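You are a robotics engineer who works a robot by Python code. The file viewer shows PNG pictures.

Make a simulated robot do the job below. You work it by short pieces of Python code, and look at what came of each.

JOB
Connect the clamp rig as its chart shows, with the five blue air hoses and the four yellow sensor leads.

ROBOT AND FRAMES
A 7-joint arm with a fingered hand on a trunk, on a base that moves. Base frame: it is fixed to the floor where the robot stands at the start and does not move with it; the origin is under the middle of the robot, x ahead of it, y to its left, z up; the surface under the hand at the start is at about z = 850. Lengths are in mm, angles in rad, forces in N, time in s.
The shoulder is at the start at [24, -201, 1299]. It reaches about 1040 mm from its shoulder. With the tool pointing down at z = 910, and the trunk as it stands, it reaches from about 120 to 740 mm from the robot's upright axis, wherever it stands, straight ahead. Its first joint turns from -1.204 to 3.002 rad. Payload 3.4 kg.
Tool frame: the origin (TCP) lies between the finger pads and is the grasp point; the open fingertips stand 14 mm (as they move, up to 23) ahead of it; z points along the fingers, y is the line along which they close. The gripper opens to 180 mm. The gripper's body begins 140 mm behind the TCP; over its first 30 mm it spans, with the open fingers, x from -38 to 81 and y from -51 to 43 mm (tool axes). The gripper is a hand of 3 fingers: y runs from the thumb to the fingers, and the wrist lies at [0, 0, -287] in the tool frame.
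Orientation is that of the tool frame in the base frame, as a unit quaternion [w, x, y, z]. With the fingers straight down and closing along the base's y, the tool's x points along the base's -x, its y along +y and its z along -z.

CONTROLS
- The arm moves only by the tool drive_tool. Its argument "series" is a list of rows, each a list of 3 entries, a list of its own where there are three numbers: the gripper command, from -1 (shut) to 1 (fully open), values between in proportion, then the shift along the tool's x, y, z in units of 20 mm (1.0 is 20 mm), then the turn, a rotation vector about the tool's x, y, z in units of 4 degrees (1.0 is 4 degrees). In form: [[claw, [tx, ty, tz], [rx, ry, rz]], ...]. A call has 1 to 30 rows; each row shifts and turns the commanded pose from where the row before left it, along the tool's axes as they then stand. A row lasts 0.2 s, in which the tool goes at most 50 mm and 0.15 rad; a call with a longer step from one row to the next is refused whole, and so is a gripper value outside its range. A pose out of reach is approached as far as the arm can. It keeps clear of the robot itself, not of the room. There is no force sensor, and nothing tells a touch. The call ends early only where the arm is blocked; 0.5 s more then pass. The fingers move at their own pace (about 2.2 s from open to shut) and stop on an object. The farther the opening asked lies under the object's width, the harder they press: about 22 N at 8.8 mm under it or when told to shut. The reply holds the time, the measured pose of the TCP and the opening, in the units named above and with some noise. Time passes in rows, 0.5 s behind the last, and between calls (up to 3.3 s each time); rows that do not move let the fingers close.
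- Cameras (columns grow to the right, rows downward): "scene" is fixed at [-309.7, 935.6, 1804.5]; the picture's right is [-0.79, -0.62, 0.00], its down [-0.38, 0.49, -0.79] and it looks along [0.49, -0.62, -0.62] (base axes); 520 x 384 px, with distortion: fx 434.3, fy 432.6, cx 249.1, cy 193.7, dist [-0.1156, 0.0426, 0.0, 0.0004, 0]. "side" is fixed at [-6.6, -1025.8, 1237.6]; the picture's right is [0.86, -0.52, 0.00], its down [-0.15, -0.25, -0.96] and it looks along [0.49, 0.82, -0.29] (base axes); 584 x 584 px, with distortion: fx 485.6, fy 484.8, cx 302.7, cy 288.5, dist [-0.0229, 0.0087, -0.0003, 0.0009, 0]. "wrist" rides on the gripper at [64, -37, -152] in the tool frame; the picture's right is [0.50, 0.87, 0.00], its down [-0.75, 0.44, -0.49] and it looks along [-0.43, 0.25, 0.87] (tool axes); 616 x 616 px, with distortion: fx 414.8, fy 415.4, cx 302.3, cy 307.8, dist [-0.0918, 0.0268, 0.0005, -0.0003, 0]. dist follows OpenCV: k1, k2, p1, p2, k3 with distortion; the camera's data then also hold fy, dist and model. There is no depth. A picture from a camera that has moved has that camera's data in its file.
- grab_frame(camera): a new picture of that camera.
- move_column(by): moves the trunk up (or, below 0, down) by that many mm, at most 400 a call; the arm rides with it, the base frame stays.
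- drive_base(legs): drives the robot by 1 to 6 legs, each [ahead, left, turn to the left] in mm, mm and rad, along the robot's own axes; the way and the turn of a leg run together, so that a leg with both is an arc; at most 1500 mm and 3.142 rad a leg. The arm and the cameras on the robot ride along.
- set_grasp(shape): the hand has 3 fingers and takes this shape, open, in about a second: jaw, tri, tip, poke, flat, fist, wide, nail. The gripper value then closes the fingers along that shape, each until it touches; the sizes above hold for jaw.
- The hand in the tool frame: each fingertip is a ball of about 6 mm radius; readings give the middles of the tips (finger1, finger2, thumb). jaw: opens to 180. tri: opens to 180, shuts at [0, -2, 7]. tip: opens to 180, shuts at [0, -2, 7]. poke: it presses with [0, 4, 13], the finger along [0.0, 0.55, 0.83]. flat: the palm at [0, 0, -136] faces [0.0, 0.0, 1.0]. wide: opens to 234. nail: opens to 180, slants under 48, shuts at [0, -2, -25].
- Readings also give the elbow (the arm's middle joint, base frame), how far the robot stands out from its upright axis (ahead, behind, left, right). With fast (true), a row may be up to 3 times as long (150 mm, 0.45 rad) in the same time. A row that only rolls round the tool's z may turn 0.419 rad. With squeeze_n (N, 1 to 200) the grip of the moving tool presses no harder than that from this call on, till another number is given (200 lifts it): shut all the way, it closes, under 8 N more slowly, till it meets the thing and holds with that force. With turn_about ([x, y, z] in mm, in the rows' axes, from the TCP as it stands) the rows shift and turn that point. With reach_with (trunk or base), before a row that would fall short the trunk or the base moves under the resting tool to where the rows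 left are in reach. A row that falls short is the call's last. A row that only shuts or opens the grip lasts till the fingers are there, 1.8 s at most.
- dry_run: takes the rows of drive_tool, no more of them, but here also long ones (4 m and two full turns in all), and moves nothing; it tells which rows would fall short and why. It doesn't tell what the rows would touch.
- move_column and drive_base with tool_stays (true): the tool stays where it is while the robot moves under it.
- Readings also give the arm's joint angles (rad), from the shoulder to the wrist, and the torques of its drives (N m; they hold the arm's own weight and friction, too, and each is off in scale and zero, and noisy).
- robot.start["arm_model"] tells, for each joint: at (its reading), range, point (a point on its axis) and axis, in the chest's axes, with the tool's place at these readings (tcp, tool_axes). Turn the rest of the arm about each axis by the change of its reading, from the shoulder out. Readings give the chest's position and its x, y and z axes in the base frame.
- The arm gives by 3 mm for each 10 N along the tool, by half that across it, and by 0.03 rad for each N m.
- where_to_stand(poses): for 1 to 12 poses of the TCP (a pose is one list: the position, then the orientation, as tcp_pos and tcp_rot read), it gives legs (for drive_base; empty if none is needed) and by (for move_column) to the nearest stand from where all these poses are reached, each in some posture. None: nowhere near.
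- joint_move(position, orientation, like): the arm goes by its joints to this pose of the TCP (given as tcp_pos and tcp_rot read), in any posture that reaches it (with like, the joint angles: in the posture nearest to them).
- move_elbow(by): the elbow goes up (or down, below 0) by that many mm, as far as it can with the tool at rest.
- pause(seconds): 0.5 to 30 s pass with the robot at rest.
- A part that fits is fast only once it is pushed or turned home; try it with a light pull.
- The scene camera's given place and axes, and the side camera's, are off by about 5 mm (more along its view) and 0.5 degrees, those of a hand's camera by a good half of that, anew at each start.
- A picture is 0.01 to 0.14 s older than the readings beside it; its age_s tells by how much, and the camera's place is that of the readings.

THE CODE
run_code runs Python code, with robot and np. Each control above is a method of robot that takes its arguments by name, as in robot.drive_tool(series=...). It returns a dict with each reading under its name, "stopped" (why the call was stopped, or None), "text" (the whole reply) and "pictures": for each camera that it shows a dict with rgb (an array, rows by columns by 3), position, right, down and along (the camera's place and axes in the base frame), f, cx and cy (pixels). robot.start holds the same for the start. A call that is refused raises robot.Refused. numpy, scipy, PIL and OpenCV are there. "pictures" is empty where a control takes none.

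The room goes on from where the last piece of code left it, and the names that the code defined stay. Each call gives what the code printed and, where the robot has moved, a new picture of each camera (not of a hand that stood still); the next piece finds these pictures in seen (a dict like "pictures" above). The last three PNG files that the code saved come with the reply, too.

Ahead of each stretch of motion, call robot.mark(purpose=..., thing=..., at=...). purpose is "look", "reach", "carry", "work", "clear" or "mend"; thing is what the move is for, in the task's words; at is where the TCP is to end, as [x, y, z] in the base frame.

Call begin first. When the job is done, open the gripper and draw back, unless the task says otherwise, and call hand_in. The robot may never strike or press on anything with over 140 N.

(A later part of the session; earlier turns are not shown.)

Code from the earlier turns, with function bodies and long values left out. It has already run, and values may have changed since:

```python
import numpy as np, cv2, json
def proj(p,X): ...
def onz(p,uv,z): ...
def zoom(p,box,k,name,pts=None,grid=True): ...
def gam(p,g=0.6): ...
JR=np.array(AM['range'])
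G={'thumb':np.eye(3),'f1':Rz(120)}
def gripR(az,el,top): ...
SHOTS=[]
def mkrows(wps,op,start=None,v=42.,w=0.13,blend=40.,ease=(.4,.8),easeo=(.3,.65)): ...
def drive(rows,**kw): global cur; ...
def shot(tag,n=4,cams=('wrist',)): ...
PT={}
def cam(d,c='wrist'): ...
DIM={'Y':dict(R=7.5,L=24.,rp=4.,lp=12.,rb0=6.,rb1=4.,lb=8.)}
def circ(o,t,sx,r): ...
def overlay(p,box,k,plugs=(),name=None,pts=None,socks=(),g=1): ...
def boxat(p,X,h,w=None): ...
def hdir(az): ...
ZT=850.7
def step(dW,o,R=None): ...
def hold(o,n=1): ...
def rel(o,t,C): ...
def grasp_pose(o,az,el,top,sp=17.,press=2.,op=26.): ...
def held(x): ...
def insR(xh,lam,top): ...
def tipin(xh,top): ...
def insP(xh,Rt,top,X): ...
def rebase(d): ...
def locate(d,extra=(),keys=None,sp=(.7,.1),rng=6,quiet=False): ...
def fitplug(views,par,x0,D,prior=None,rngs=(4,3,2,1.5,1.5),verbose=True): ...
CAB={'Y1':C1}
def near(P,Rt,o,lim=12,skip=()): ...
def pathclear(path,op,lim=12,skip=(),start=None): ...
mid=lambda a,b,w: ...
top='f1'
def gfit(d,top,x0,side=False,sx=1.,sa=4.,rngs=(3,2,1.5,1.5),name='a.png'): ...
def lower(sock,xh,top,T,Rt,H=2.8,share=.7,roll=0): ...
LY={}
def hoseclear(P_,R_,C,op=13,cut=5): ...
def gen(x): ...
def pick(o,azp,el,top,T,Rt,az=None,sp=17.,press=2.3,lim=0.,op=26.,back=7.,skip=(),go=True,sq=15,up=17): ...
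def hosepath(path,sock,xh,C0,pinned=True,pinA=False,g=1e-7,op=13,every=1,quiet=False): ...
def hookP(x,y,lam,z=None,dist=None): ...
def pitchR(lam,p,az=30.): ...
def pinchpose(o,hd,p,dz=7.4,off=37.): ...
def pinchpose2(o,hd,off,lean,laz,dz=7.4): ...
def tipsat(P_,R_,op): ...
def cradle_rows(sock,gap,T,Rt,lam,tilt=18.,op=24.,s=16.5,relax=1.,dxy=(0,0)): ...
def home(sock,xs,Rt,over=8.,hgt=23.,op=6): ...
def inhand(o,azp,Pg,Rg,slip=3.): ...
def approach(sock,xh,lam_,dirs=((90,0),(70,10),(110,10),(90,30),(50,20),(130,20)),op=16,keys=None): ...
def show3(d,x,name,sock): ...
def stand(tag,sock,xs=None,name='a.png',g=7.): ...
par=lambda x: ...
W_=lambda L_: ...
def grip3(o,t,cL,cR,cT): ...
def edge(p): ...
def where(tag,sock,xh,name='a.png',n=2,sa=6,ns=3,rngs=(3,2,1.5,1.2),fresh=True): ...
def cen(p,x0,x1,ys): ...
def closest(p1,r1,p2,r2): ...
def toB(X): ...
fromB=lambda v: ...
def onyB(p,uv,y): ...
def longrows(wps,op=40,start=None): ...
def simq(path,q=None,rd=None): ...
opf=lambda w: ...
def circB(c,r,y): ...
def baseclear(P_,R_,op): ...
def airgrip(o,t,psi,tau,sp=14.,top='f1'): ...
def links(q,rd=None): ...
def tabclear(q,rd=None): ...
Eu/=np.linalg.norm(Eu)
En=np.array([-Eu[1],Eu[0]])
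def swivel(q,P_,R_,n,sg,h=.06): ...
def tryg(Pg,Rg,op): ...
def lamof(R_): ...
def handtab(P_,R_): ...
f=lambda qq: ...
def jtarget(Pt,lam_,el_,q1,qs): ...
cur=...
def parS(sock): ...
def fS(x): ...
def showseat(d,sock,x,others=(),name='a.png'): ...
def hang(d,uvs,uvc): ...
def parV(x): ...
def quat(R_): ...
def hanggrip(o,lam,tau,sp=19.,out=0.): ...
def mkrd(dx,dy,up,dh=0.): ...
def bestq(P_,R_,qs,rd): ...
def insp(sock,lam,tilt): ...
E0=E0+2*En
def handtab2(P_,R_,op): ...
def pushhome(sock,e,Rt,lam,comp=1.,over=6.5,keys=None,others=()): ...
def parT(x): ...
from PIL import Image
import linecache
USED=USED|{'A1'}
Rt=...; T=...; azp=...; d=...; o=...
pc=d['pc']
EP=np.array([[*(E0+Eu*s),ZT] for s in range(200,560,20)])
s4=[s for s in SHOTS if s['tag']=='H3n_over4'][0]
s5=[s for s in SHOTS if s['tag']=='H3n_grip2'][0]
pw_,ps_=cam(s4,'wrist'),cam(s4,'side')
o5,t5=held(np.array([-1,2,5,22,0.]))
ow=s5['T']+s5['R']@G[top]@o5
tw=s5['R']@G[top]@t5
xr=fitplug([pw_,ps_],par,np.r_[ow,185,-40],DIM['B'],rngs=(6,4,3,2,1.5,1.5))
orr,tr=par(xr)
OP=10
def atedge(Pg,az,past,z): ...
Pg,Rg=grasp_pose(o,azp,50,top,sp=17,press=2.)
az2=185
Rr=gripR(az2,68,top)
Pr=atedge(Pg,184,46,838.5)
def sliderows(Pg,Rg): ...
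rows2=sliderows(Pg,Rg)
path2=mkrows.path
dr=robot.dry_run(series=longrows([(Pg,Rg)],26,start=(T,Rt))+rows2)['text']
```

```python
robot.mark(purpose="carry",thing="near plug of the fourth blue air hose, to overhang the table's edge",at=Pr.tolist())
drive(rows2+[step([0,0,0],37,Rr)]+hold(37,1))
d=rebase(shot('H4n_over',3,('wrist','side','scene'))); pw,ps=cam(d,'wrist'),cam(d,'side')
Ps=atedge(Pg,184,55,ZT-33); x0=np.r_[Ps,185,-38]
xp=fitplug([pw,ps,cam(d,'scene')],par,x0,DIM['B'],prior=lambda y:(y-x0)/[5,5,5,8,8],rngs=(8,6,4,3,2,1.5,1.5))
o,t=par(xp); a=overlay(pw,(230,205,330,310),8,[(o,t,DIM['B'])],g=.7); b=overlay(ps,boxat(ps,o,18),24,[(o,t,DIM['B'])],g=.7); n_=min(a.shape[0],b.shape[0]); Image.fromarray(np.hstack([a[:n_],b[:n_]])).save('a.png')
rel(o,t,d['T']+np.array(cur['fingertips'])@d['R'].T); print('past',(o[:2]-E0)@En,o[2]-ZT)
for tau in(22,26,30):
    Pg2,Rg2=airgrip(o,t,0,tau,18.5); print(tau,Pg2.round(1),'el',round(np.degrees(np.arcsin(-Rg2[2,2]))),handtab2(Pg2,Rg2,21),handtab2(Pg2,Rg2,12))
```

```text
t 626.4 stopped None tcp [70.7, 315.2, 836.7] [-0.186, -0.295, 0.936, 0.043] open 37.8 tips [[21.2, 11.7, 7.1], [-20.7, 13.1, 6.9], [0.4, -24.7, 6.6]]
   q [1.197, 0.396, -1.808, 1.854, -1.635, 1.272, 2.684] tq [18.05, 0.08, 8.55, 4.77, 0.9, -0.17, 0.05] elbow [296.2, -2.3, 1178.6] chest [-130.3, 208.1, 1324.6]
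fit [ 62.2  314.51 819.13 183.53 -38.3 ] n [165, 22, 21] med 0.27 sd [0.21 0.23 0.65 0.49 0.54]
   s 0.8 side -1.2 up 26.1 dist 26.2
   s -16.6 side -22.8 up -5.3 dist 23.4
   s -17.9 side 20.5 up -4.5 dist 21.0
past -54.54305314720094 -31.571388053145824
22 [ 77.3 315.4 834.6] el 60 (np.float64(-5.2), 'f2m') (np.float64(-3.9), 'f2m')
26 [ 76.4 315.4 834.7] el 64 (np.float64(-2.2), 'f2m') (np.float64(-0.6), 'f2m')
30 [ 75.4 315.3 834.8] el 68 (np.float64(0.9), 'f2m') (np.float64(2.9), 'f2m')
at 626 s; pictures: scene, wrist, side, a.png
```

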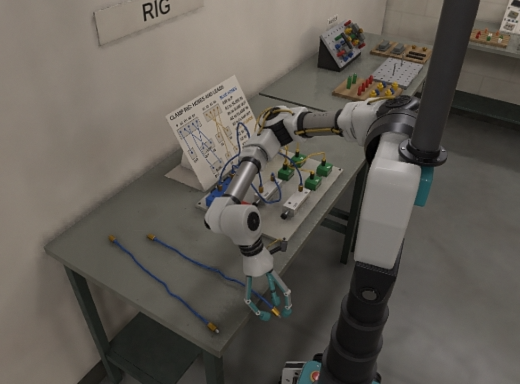

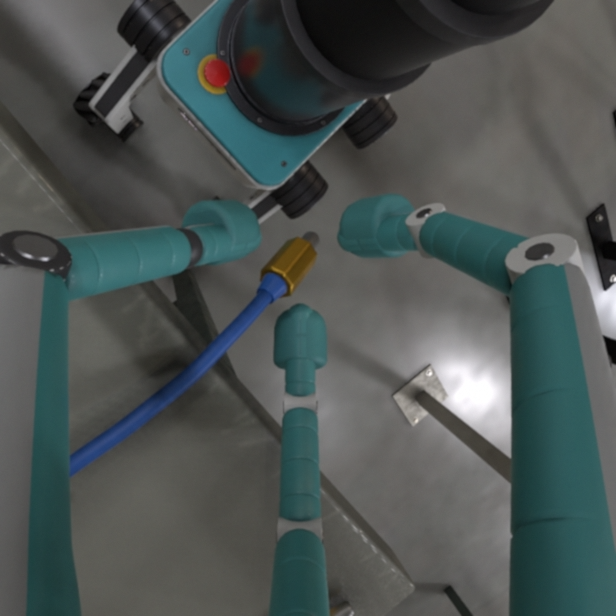

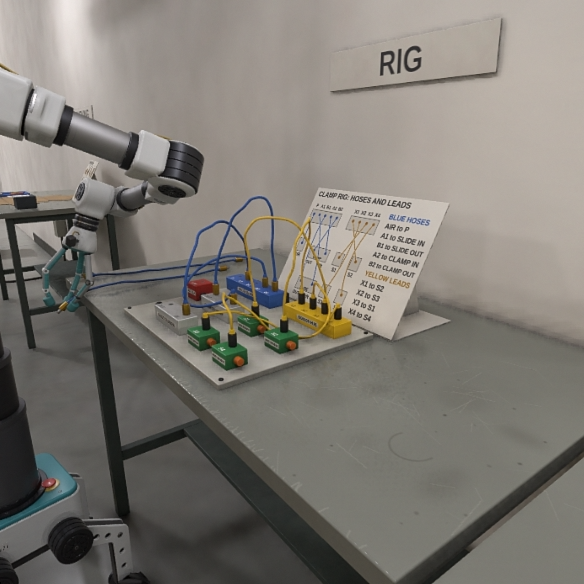

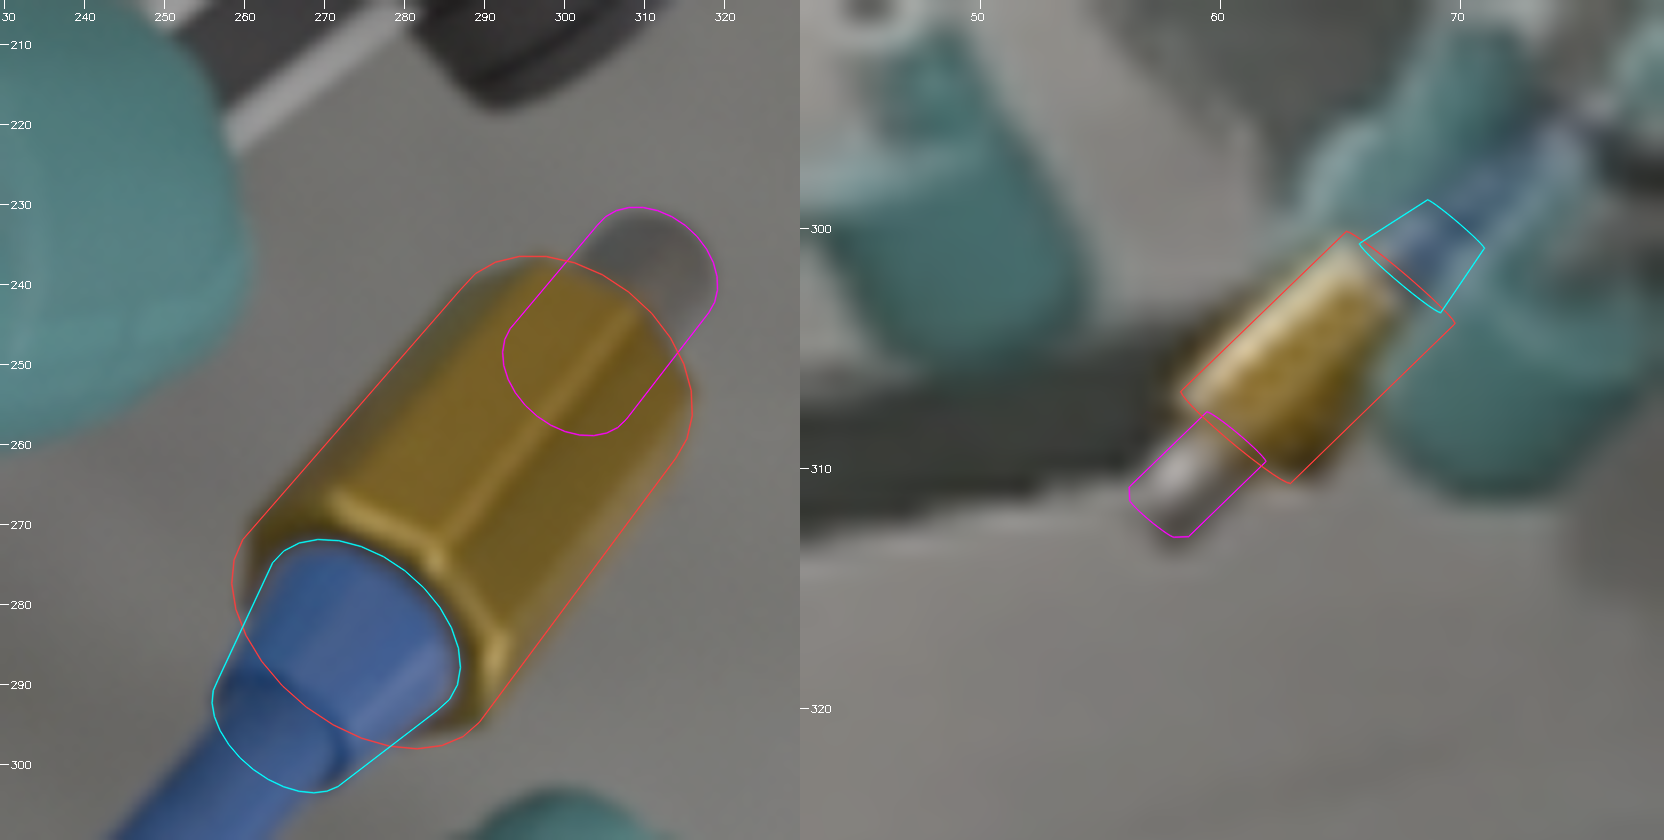

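```python
Pg,Rg=airgrip(o,t,0,28.5,18.5); Pg=Pg+[0,0,.4]; T,R=d['T'],d['R']
robot.mark(purpose="reach",thing="near plug of the fourth blue air hose",at=Pg.tolist())
rows=mkrows([(Pg,Rg)],25,start=(T,R),v=2.6,w=.03,ease=(),easeo=()); print(len(rows))
drive(rows+[step([0,0,0],25,Rg),step([0,0,0],20.5,Rg),step([0,0,0],20.5,Rg)]+hold(8,2),squeeze_n=15); OP=8
d=rebase(shot('H4n_grip',2,('wrist','side','scene')))
Rf=d['R']@G['f1']; pg=Rf.T@(o-17*t-d['T']); tg=Rf.T@t; xh0=np.r_[pg,np.degrees(np.arctan2(-tg[1],tg[2])),np.degrees(np.arcsin(tg[0]))]; print(xh0)
xh=gfit(d,'f1',[-1,2,xh0[2],20,0],sa=10,rngs=(4,3,2,1.5,1.5))
LY.pop('H4n',None); CAB.pop('H4',None); LY.pop('H4f',None)
xq=xh.copy(); xq[3]=18
for lam in range(195,270,15):
    Ri=insR(xq,lam,top); Pd=insP(xq,Ri,top,PT['SOUT']-[0,0,12]); q_,m,j,e=bestq(Pd,Ri,[1.2,1.3,-1.4,1.8,-1.8,1.3,1.],cur); print(lam,near(Pd,Ri,14,35,skip=('sl',)),m,j)
T,R=d['T'],d['R']; Ri=insR(xq,232,top); Ph=insP(xq,Ri,top,PT['SOUT']+[0,0,24])
W=[(T+[-10,-1,22],R),((60,280,905),gripR(192,76,top)),((135,125,975),gripR(212,92,top)),(Ph+[-25,18,28],Ri),(Ph,Ri)]
rows=mkrows(W,OP,start=(T,R),v=[18,30,36,36,16],w=.12,blend=[12,45,80,25],ease=(.4,.8),easeo=(.3,.7)); cl=pathclear(mkrows.path,14,25,skip=('table',)); print(len(rows),cl,min(handtab2(*a,12)[0] for a in mkrows.path))
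res=simq(mkrows.path); print(max(a[1] for a in res),min(tabclear(a[0]) for a in res),res[-1][0].round(2)); print(robot.dry_run(series=rows+[step([0,0,-45],OP,Ri)])['text'])
```

```text
3
t 629.4 stopped None tcp [75.6, 313.8, 834.4] [-0.196, -0.286, 0.937, 0.047] open 17.9 tips [[8.9, 4.8, 5.0], [-10.2, 7.1, 6.3], [-0.2, -12.0, 6.6]]
   q [1.187, 0.414, -1.803, 1.831, -1.614, 1.267, 2.656] tq [18.69, 0.34, 8.3, 5.15, 0.96, -0.13, 0.12] elbow [293.0, -7.4, 1178.3] chest [-130.2, 208.1, 1324.6]
[ 1.24  2.16  4.18 28.4   0.13]
fit [-0.84  1.84  4.36 22.67 -2.24] n [94] med 0.19 sd [0.29 0.2  0.8  0.82 0.46]
   s -11.8 side -1.2 up 10.7 dist 10.8
   s -17.0 side -11.9 up -4.4 dist 12.7
   s -16.2 side 9.6 up -4.5 dist 10.6
tip [-1.97 -9.33 31.1 ]
195 {'~H3': (9.8, 'thp'), 'slrod': (18.3, 'f2d'), '~H2': (33.7, 'thd')} 0.13 4
210 {'~H3': (10.6, 'thp'), 'slrod': (18.1, 'f2d'), '~H2': (31.5, 'thd')} 0.19 4
225 {'~H3': (12.0, 'thp'), 'slrod': (18.3, 'f2d'), '~H2': (29.8, 'thd')} 0.26 4
240 {'~H3': (12.5, 'thp'), 'slrod': (18.8, 'f2d'), '~H2': (28.6, 'thd'), 'plugSIN': (34.9, 'f1m')} 0.33 4
255 {'~H3': (13.5, 'thp'), 'slrod': (19.8, 'f2d'), 'plugSIN': (22.1, 'f1m'), '~H2': (28.2, 'thd')} 0.4 4
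18 {'~H3': (7.3, 'thp', 17)} 7.6
13.127127093992339 (161, 13) [ 2.2   1.98 -2.36  2.26 -1.76  1.27  0.78]
would fall short: row 10, 11 (row 10: joint 3, 4 at its end (1 is at the shoulder); short by 12.0 mm and 0.035 rad; another posture of the arm reaches the last pose; with reach_with the robot looks for a place from which the rows are in reach)
fingertips at the last pose, as now bent (base frame): [[250.0, -33.0, 903.0], [251.0, -13.0, 907.0], [269.0, -27.0, 907.0]]
at 630 s; pictures: scene, wrist, side, a.png
```

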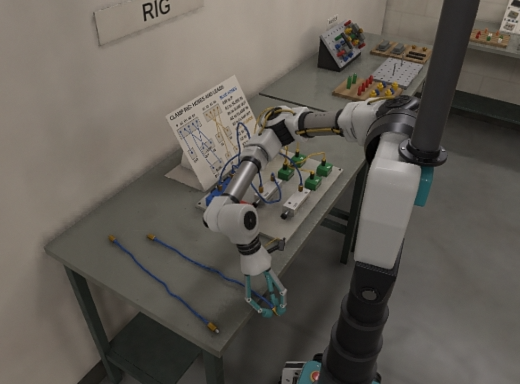

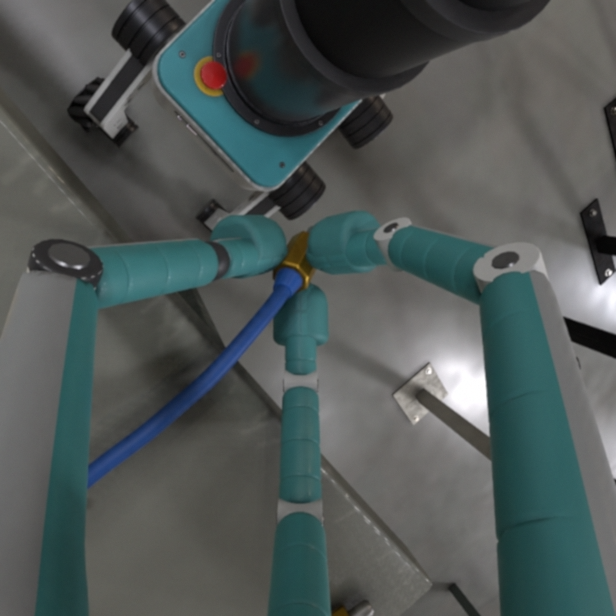

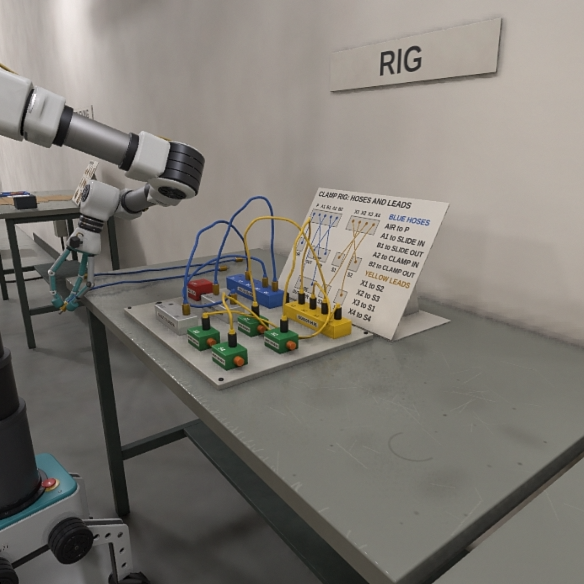

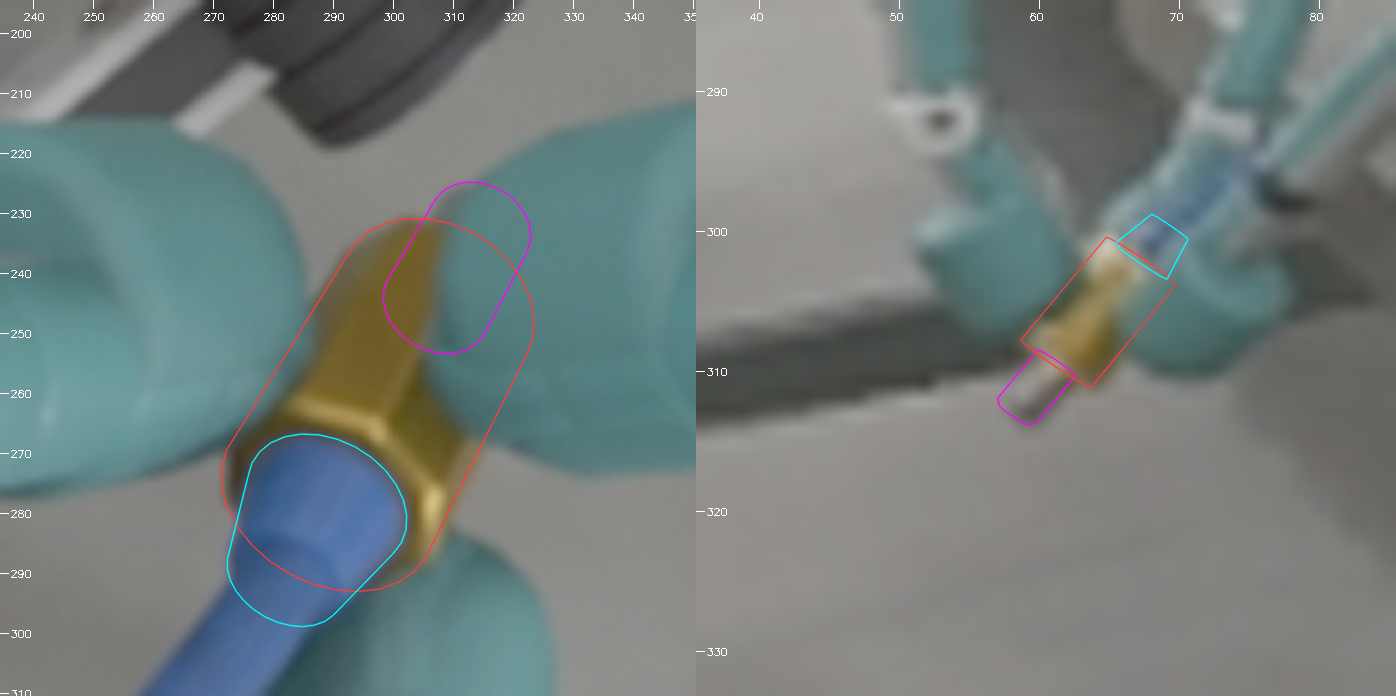

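```python
for lam,w2,w3 in[(232,(105,295,915,190,72),(215,175,975,205,84)),(240,(115,300,915,190,72),(235,180,975,210,82)),(240,(125,305,915,192,72),(255,190,975,215,84)),(225,(115,300,915,190,72),(235,180,975,205,80))]:
    Ri=insR(xq,lam,top); Ph=insP(xq,Ri,top,PT['SOUT']+[0,0,24])
    W=[(T+[-6,-1,26],R),(w2[:3],gripR(w2[3],w2[4],top)),(w3[:3],gripR(w3[3],w3[4],top)),(Ph+[-10,35,25],mid(gripR(w3[3],w3[4],top),Ri,.9)),(Ph,Ri)]
    rows=mkrows(W,OP,start=(T,R),v=[18,30,36,34,16],w=.12,blend=[12,45,80,25],ease=(.4,.8),easeo=(.3,.7)); cl=pathclear(mkrows.path,14,25,skip=('table',)); print(lam,len(rows),cl,min(handtab2(*a,12)[0] for a in mkrows.path))
    res=simq(mkrows.path); Q=np.array([a[0] for a in res]); print('  ',round(max(a[1] for a in res),1),res[-1][0].round(2),np.minimum(Q-JR[:,0],JR[:,1]-Q).min(0).round(2)); print('  ',robot.dry_run(series=rows+[step([0,0,-45],OP,Ri)])['text'][:200])
print(JR)
```

```text
232 18 {'~H3': (7.3, 'thp', 17)} 6.9
   0.0 [ 1.48  1.82 -1.82  2.26 -1.66  0.98  0.83] [1.43 0.74 0.74 0.15 1.12 0.56 0.32]
   every row is in reach
fingertips at the last pose, as now bent (base frame): [[251.0, -33.0, 903.0], [251.0, -14.0, 907.0], [269.0, -27.0, 907.0]]
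240 19 {'~H3': (9.5, 'thp', 18)} 6.7
   0.0 [ 1.47  1.81 -1.82  2.22 -1.6   0.99  0.64] [1.43 0.75 0.75 0.19 1.16 0.53 0.32]
   every row is in reach
fingertips at the last pose, as now bent (base frame): [[252.0, -34.0, 903.0], [250.0, -15.0, 907.0], [270.0, -26.0, 907.0]]
240 19 {'~H3': (9.5, 'thp', 18)} 6.9
   0.0 [ 1.47  1.81 -1.82  2.22 -1.6   0.99  0.64] [1.43 0.75 0.75 0.2  1.15 0.53 0.32]
   every row is in reach
fingertips at the last pose, as now bent (base frame): [[252.0, -34.0, 903.0], [250.0, -15.0, 907.0], [270.0, -26.0, 907.0]]
225 19 {'~H3': (5.2, 'thp', 18)} 6.7
   0.0 [ 1.46  1.83 -1.81  2.29 -1.72  0.98  1.01] [1.44 0.74 0.76 0.15 1.11 0.53 0.32]
   every row is in reach
fingertips at the last pose, as now bent (base frame): [[249.0, -32.0, 903.0], [253.0, -13.0, 907.0], [269.0, -29.0, 907.0]]
[[-1.15  2.97]
 [-0.4   2.57]
 [-2.57  2.57]
 [ 0.03  2.51]
 [-2.86  2.86]
 [-2.01  2.01]
 [-3.    3.  ]]
at 630 s; pictures: scene, wrist, side
```

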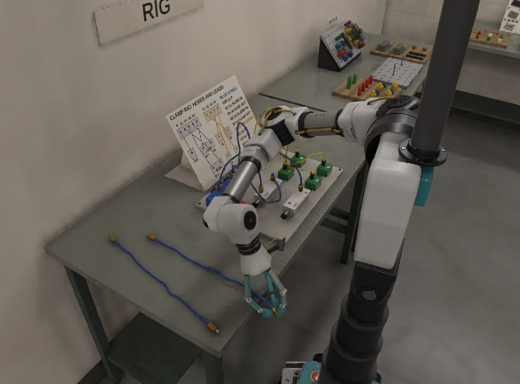

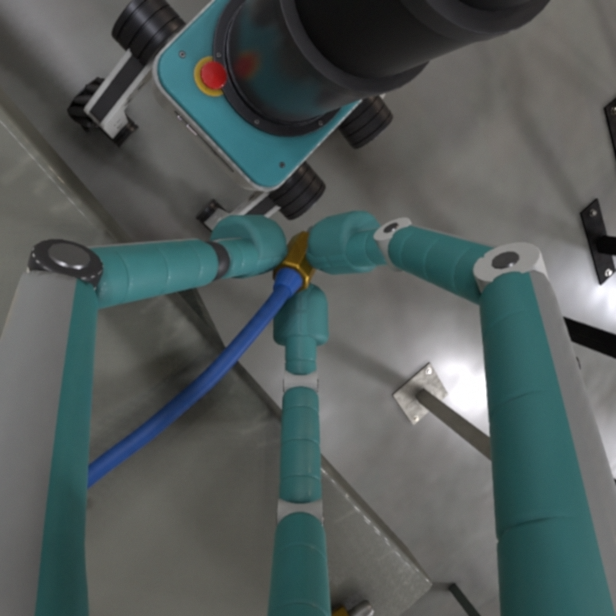

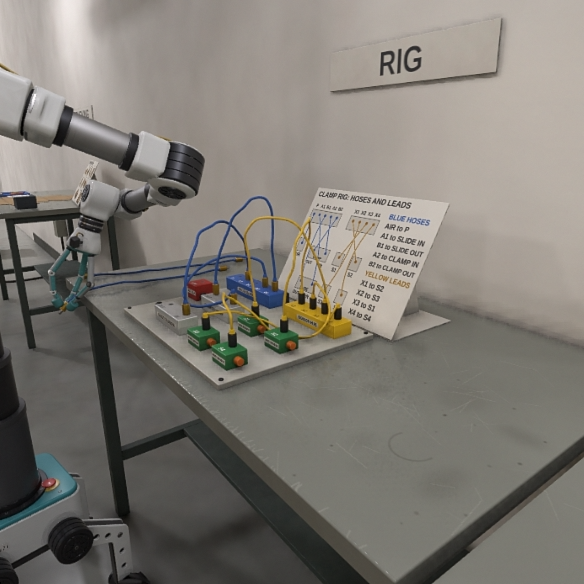

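```python
lam=238; Ri=insR(xq,lam,top); Ph=insP(xq,Ri,top,PT['SOUT']+[0,0,24]); R3=gripR(208,83,top)
W=[(T+[-6,-1,26],R),((103,295,922),gripR(190,72,top)),((222,175,985),R3),(Ph+[-10,35,25],mid(R3,Ri,.9)),(Ph,Ri)]
rows=mkrows(W,OP,start=(T,R),v=[18,30,36,32,16],w=.12,blend=[12,45,80,25],ease=(.4,.8),easeo=(.3,.7)); cl=pathclear(mkrows.path,14,25,skip=('table',)); print(len(rows),cl)
dr=robot.dry_run(series=rows+[step([0,0,-45],OP,Ri)])['text']; print(dr)
if 'every row is in reach' in dr:
    robot.mark(purpose="carry",thing="blue air hose plug to SLIDE OUT",at=Ph.tolist())
    drive(rows+hold(OP,1))
    d,T,Rt,x,e=where('SOUT_hover','SOUT',xq,n=2,ns=2,sa=8,rngs=(4,3,2,1.5,1.2)); print('error',e)
```

```text
19 {'~H3': (9.0, 'thp', 18)}
every row is in reach
fingertips at the last pose, as now bent (base frame): [[252.0, -34.0, 903.0], [250.0, -15.0, 908.0], [270.0, -26.0, 907.0]]
t 634.4 stopped None tcp [256.4, -26.2, 956.1] [0.148, -0.682, 0.714, 0.052] open 17.6 tips [[8.3, 5.4, 4.6], [-11.0, 6.4, 5.5], [-0.2, -12.0, 6.6]]
   q [1.407, 1.799, -1.726, 2.26, -1.632, 1.007, 0.752] tq [4.37, 3.53, 7.92, 2.9, 0.78, -0.31, 0.18] elbow [-13.3, -359.1, 1327.0] chest [-132.9, 204.3, 1321.0]
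locate [] shift [ 0. -0.  0.] turn [0. 0. 0.] res 
fit [-0.1   1.93  4.22 20.64 -0.65] n [90, 8, 1] med 0.18 sd [0.26 0.2  0.72 0.86 0.43]
   s -12.5 side -0.5 up 10.9 dist 10.9
   s -17.5 side -11.2 up -4.4 dist 12.0
   s -16.2 side 10.1 up -4.9 dist 11.3
tip - SOUT [-1.73  0.07 26.97] axis [-2.36 -1.62]
by the old fit [ 0.25  0.34 26.75]
error [-1.73  0.07 26.97]
at 634 s; pictures: scene, wrist, side, a.png
```

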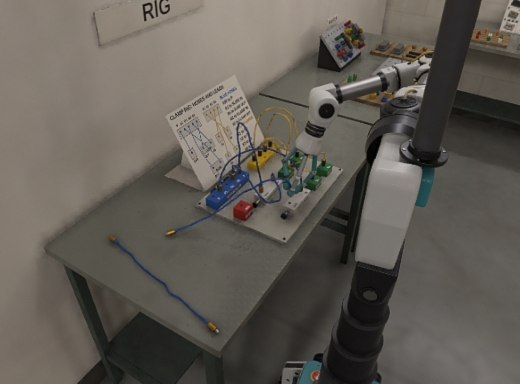

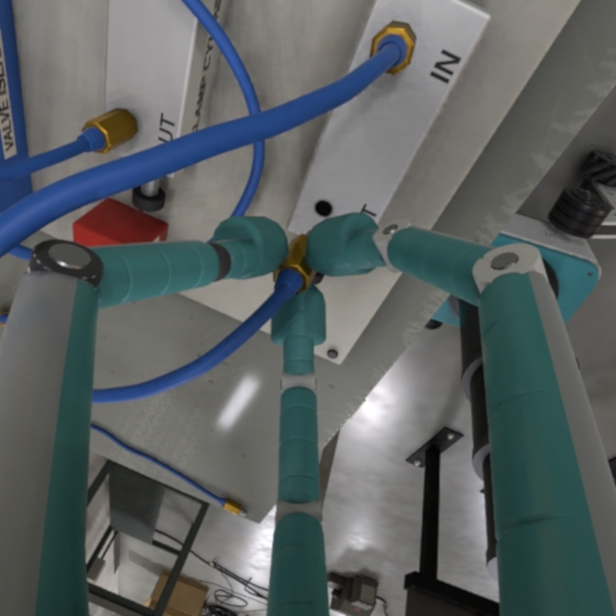

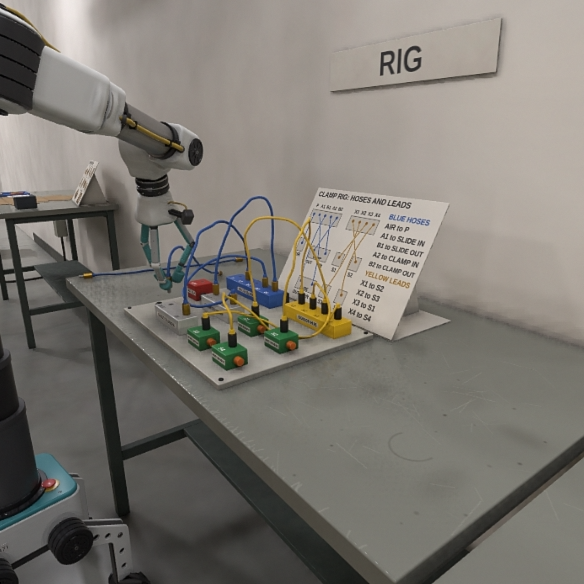

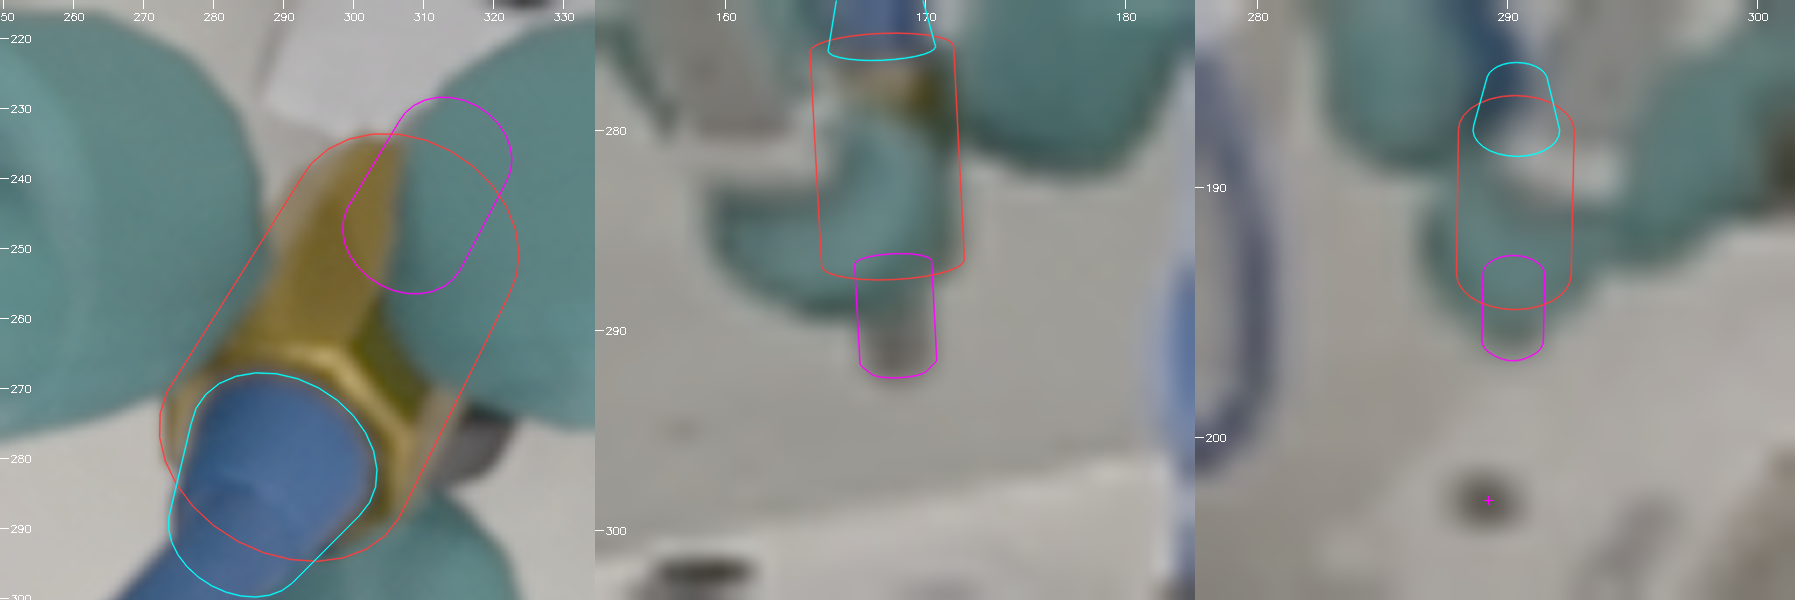

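```python
xh=x; T,Rt,pc=locate(d,keys=['SOUT']); print(T+Rt@tipin(xh,top)-PT['SOUT'])
robot.mark(purpose="work",thing="blue air hose plug into SLIDE OUT",at=(Ph-[0,0,36]).tolist())
lower('SOUT',xh,top,T,Rt,H=2.2,share=.6)
d,T,Rt,x,e=where('SOUT_low','SOUT',xh,n=3,ns=3,sa=4,rngs=(2.5,2,1.5,1.2)); print('error',e)
Image.fromarray(zoom(gam(d['pc'],.7),(285,212,335,257),16,None,proj(d['pc'],circ(PT['SOUT'],np.array([0,0,1.]),0,4.3)))).save('b.png')
```

```text
locate ['SOUT'] shift [-0.16 -0.42 -0.24] turn [0.02 0.02 0.  ] res [[0.0, -0.0]]
[-1.9  -0.37 26.73]
at depth {'sl': (1.5, 'f1d'), '~H3': (12.9, 'thp')}
t 636.0 stopped None tcp [256.6, -28.2, 931.6] [0.161, -0.681, 0.712, 0.053] open 16.6 tips [[10.0, 5.1, 4.3], [-11.0, 6.4, 5.5], [-0.2, -12.0, 6.6]]
   q [1.386, 1.799, -1.784, 2.244, -1.667, 0.916, 0.733] tq [3.32, 3.37, 7.86, 3.6, 0.75, -0.38, 0.17] elbow [-11.7, -357.0, 1321.2] chest [-130.5, 203.7, 1317.2]
locate [] shift [0. 0. 0.] turn [0. 0. 0.] res 
fit [ 0.07  1.84  4.72 18.97 -0.33] n [89, 10, 2] med 0.22 sd [0.26 0.19 0.72 0.82 0.45]
   s -13.2 side -0.0 up 12.5 dist 12.5
   s -17.8 side -10.7 up -5.1 dist 11.9
   s -16.6 side 10.6 up -4.1 dist 11.4
tip - SOUT [-0.81  0.22  1.88] axis [-0.7   1.04]
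by the old fit [-1.   -0.75  2.39]
error [-0.81  0.22  1.88]
at 636 s; pictures: scene, wrist, side, a.png, b.png
```

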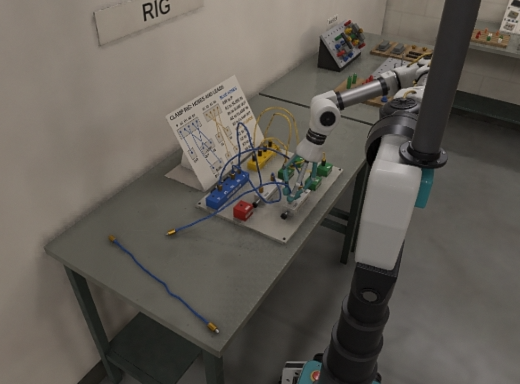

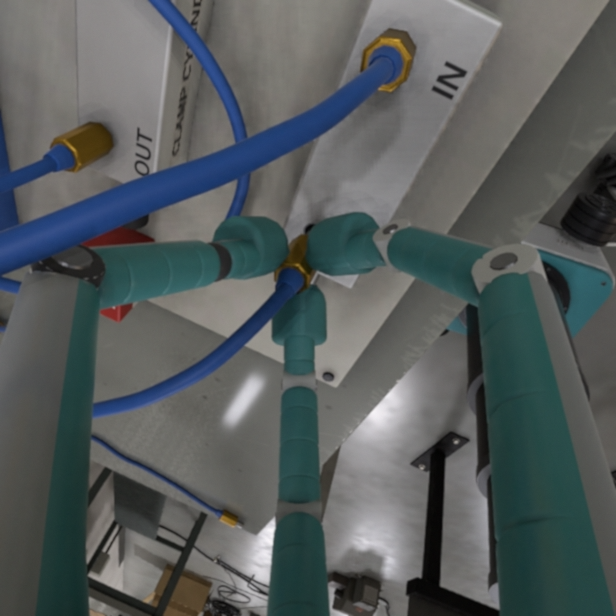

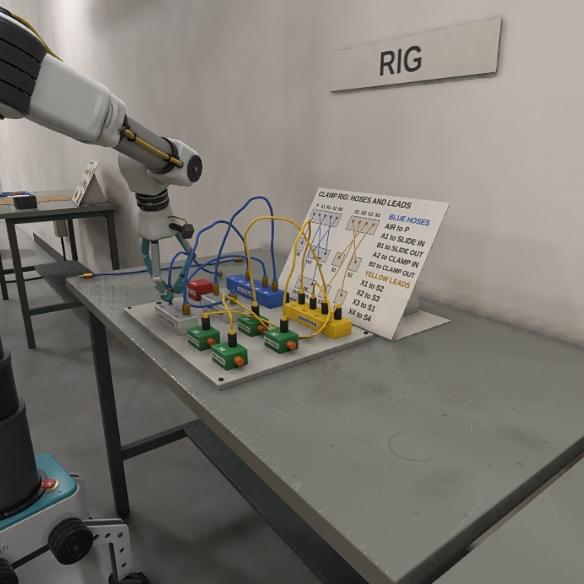

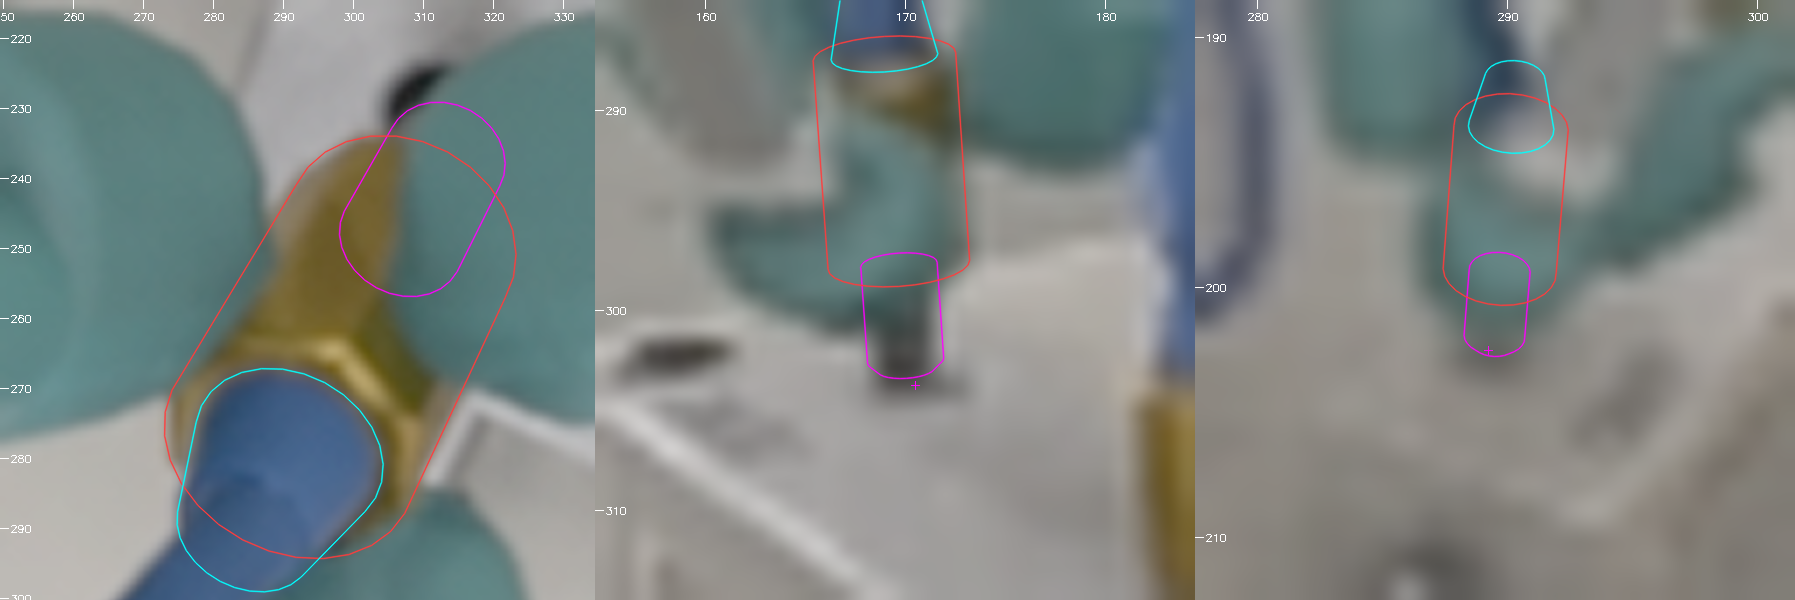

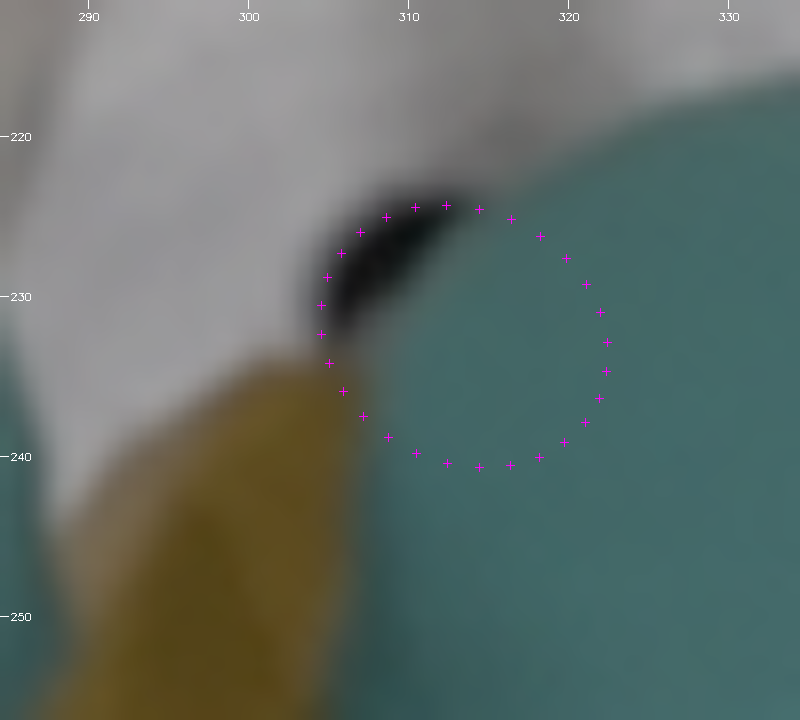

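```python
xh=x; e=np.array([-1.3,.4,1.9]); d,T,Rt,ref=pushhome('SOUT',e,Rt,238,comp=.6,over=7.5,others=('SIN',))
```

```text
t 637.5 stopped None tcp [256.7, -27.6, 926.0] [0.16, -0.682, 0.712, 0.052] open 17.8 tips [[7.8, 5.2, 4.7], [-9.5, 5.8, 5.6], [0.4, -11.3, 5.8]]
   q [1.377, 1.791, -1.791, 2.234, -1.674, 0.901, 0.733] tq [3.11, 3.82, 6.99, 3.41, 0.51, -0.6, 0.15] elbow [-9.1, -359.2, 1322.0] chest [-131.0, 203.6, 1317.3]
F [-1.15 -0.95  2.86]
t 639.1 stopped None tcp [257.0, -28.0, 916.3] [0.161, -0.683, 0.711, 0.051] open 17.8 tips [[7.8, 5.2, 4.7], [-10.9, 6.7, 6.0], [0.4, -11.3, 5.8]]
   q [1.361, 1.775, -1.806, 2.224, -1.695, 0.873, 0.74] tq [0.88, 2.77, 4.14, 2.69, 0.04, -0.26, 0.13] elbow [-6.4, -358.3, 1321.9] chest [-133.7, 204.3, 1318.1]
F [-1.75 -3.09 12.39]
locate [] shift [ 0. -0.  0.] turn [0. 0. 0.] res 
[[-5.59 -8.6  11.86]
 [-6.58  9.71 16.02]
 [10.98 -2.25 15.47]]
at 639 s; pictures: scene, wrist, side, a.png
```

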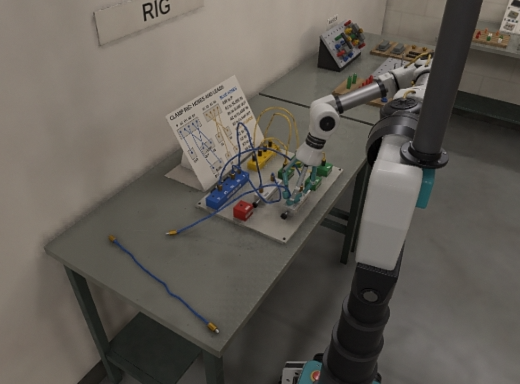

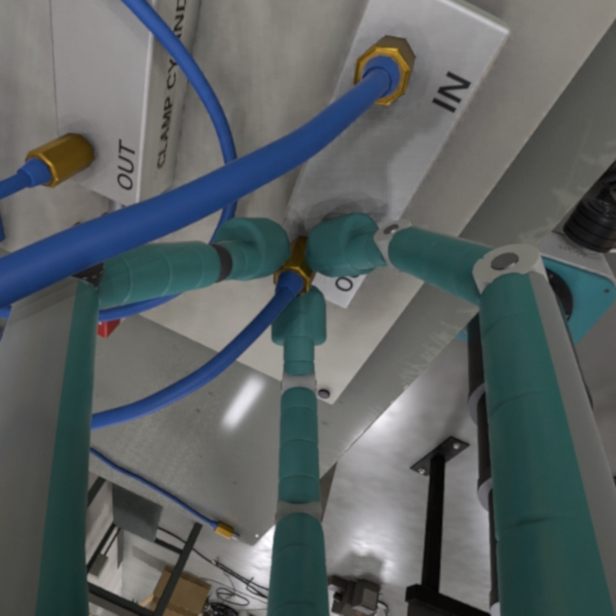

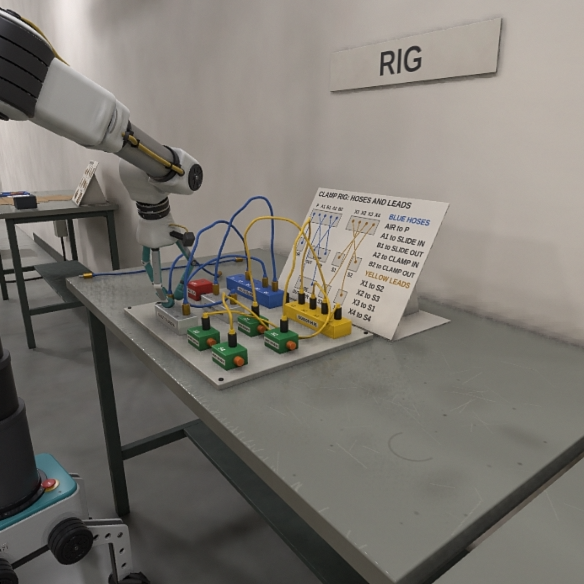

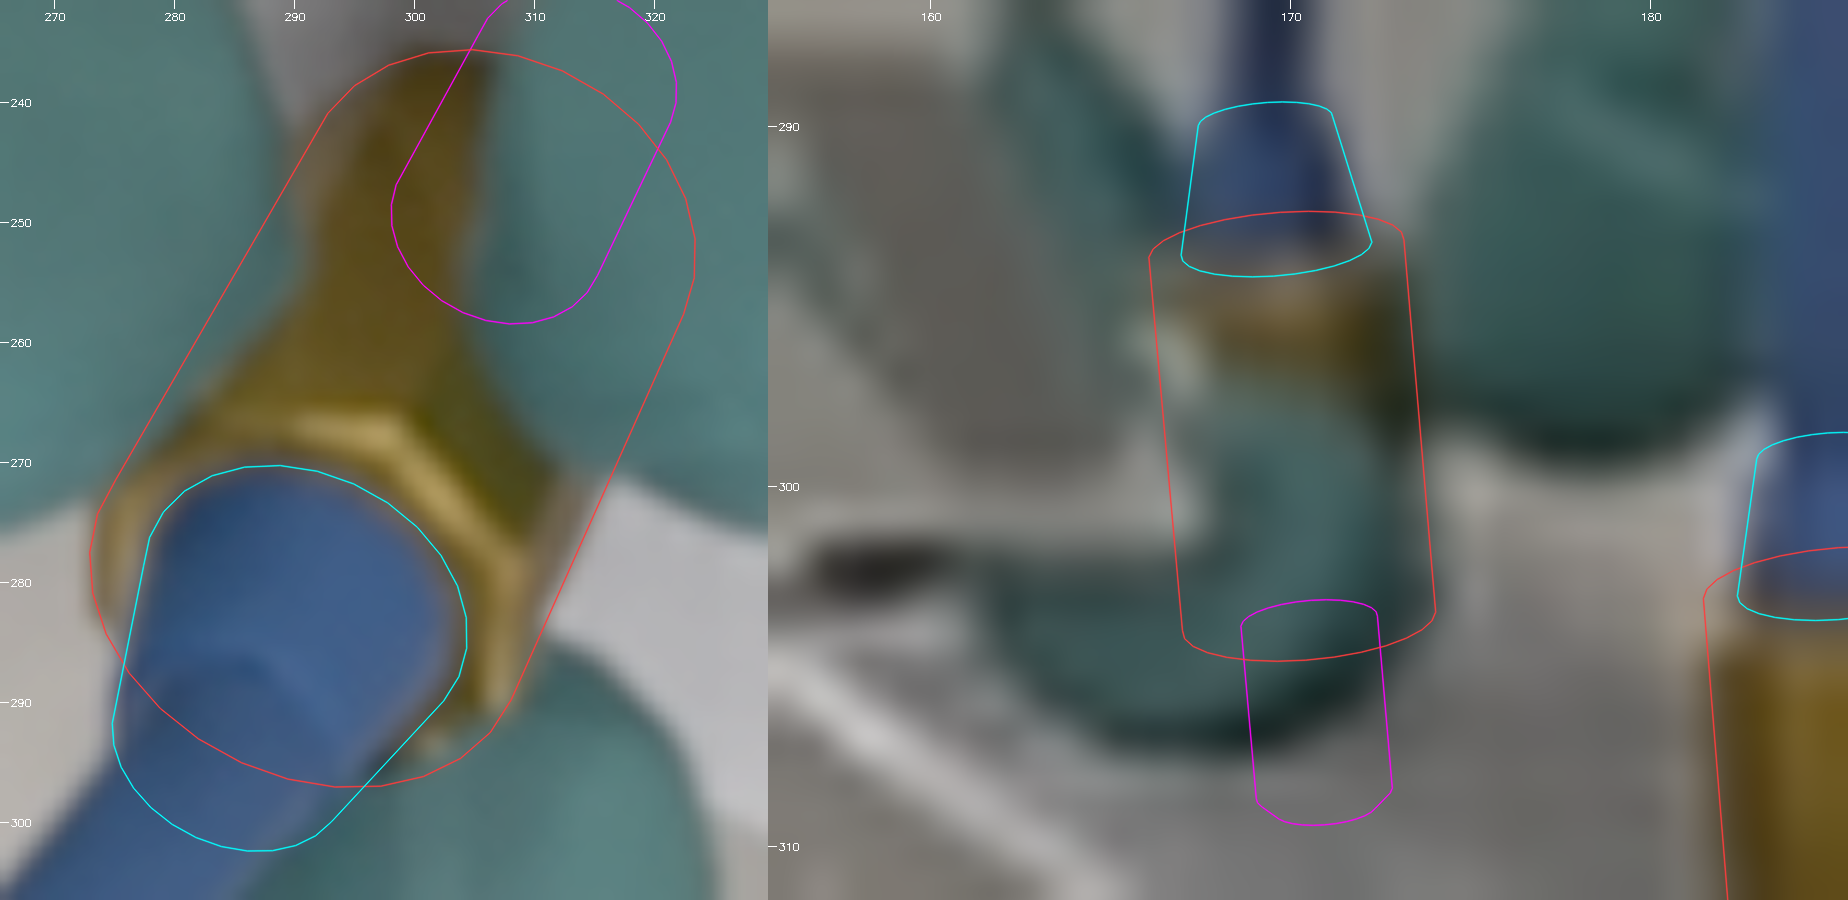

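```python
USED=USED|{'SOUT'}
dS=shot('H4f_far',6,('side','scene')); ps,pc_=cam(dS,'side'),cam(dS,'scene')
Image.fromarray(np.hstack([zoom(gam(pc_,.65),(160,150,310,250),8,None),zoom(gam(ps,.8),(155,235,255,335),8,None)])).save('a.png')
zoom(gam(pc_,.65),(160,220,195,245),24,'b.png')
```

```text
at 639 s; pictures: a.png, b.png
```

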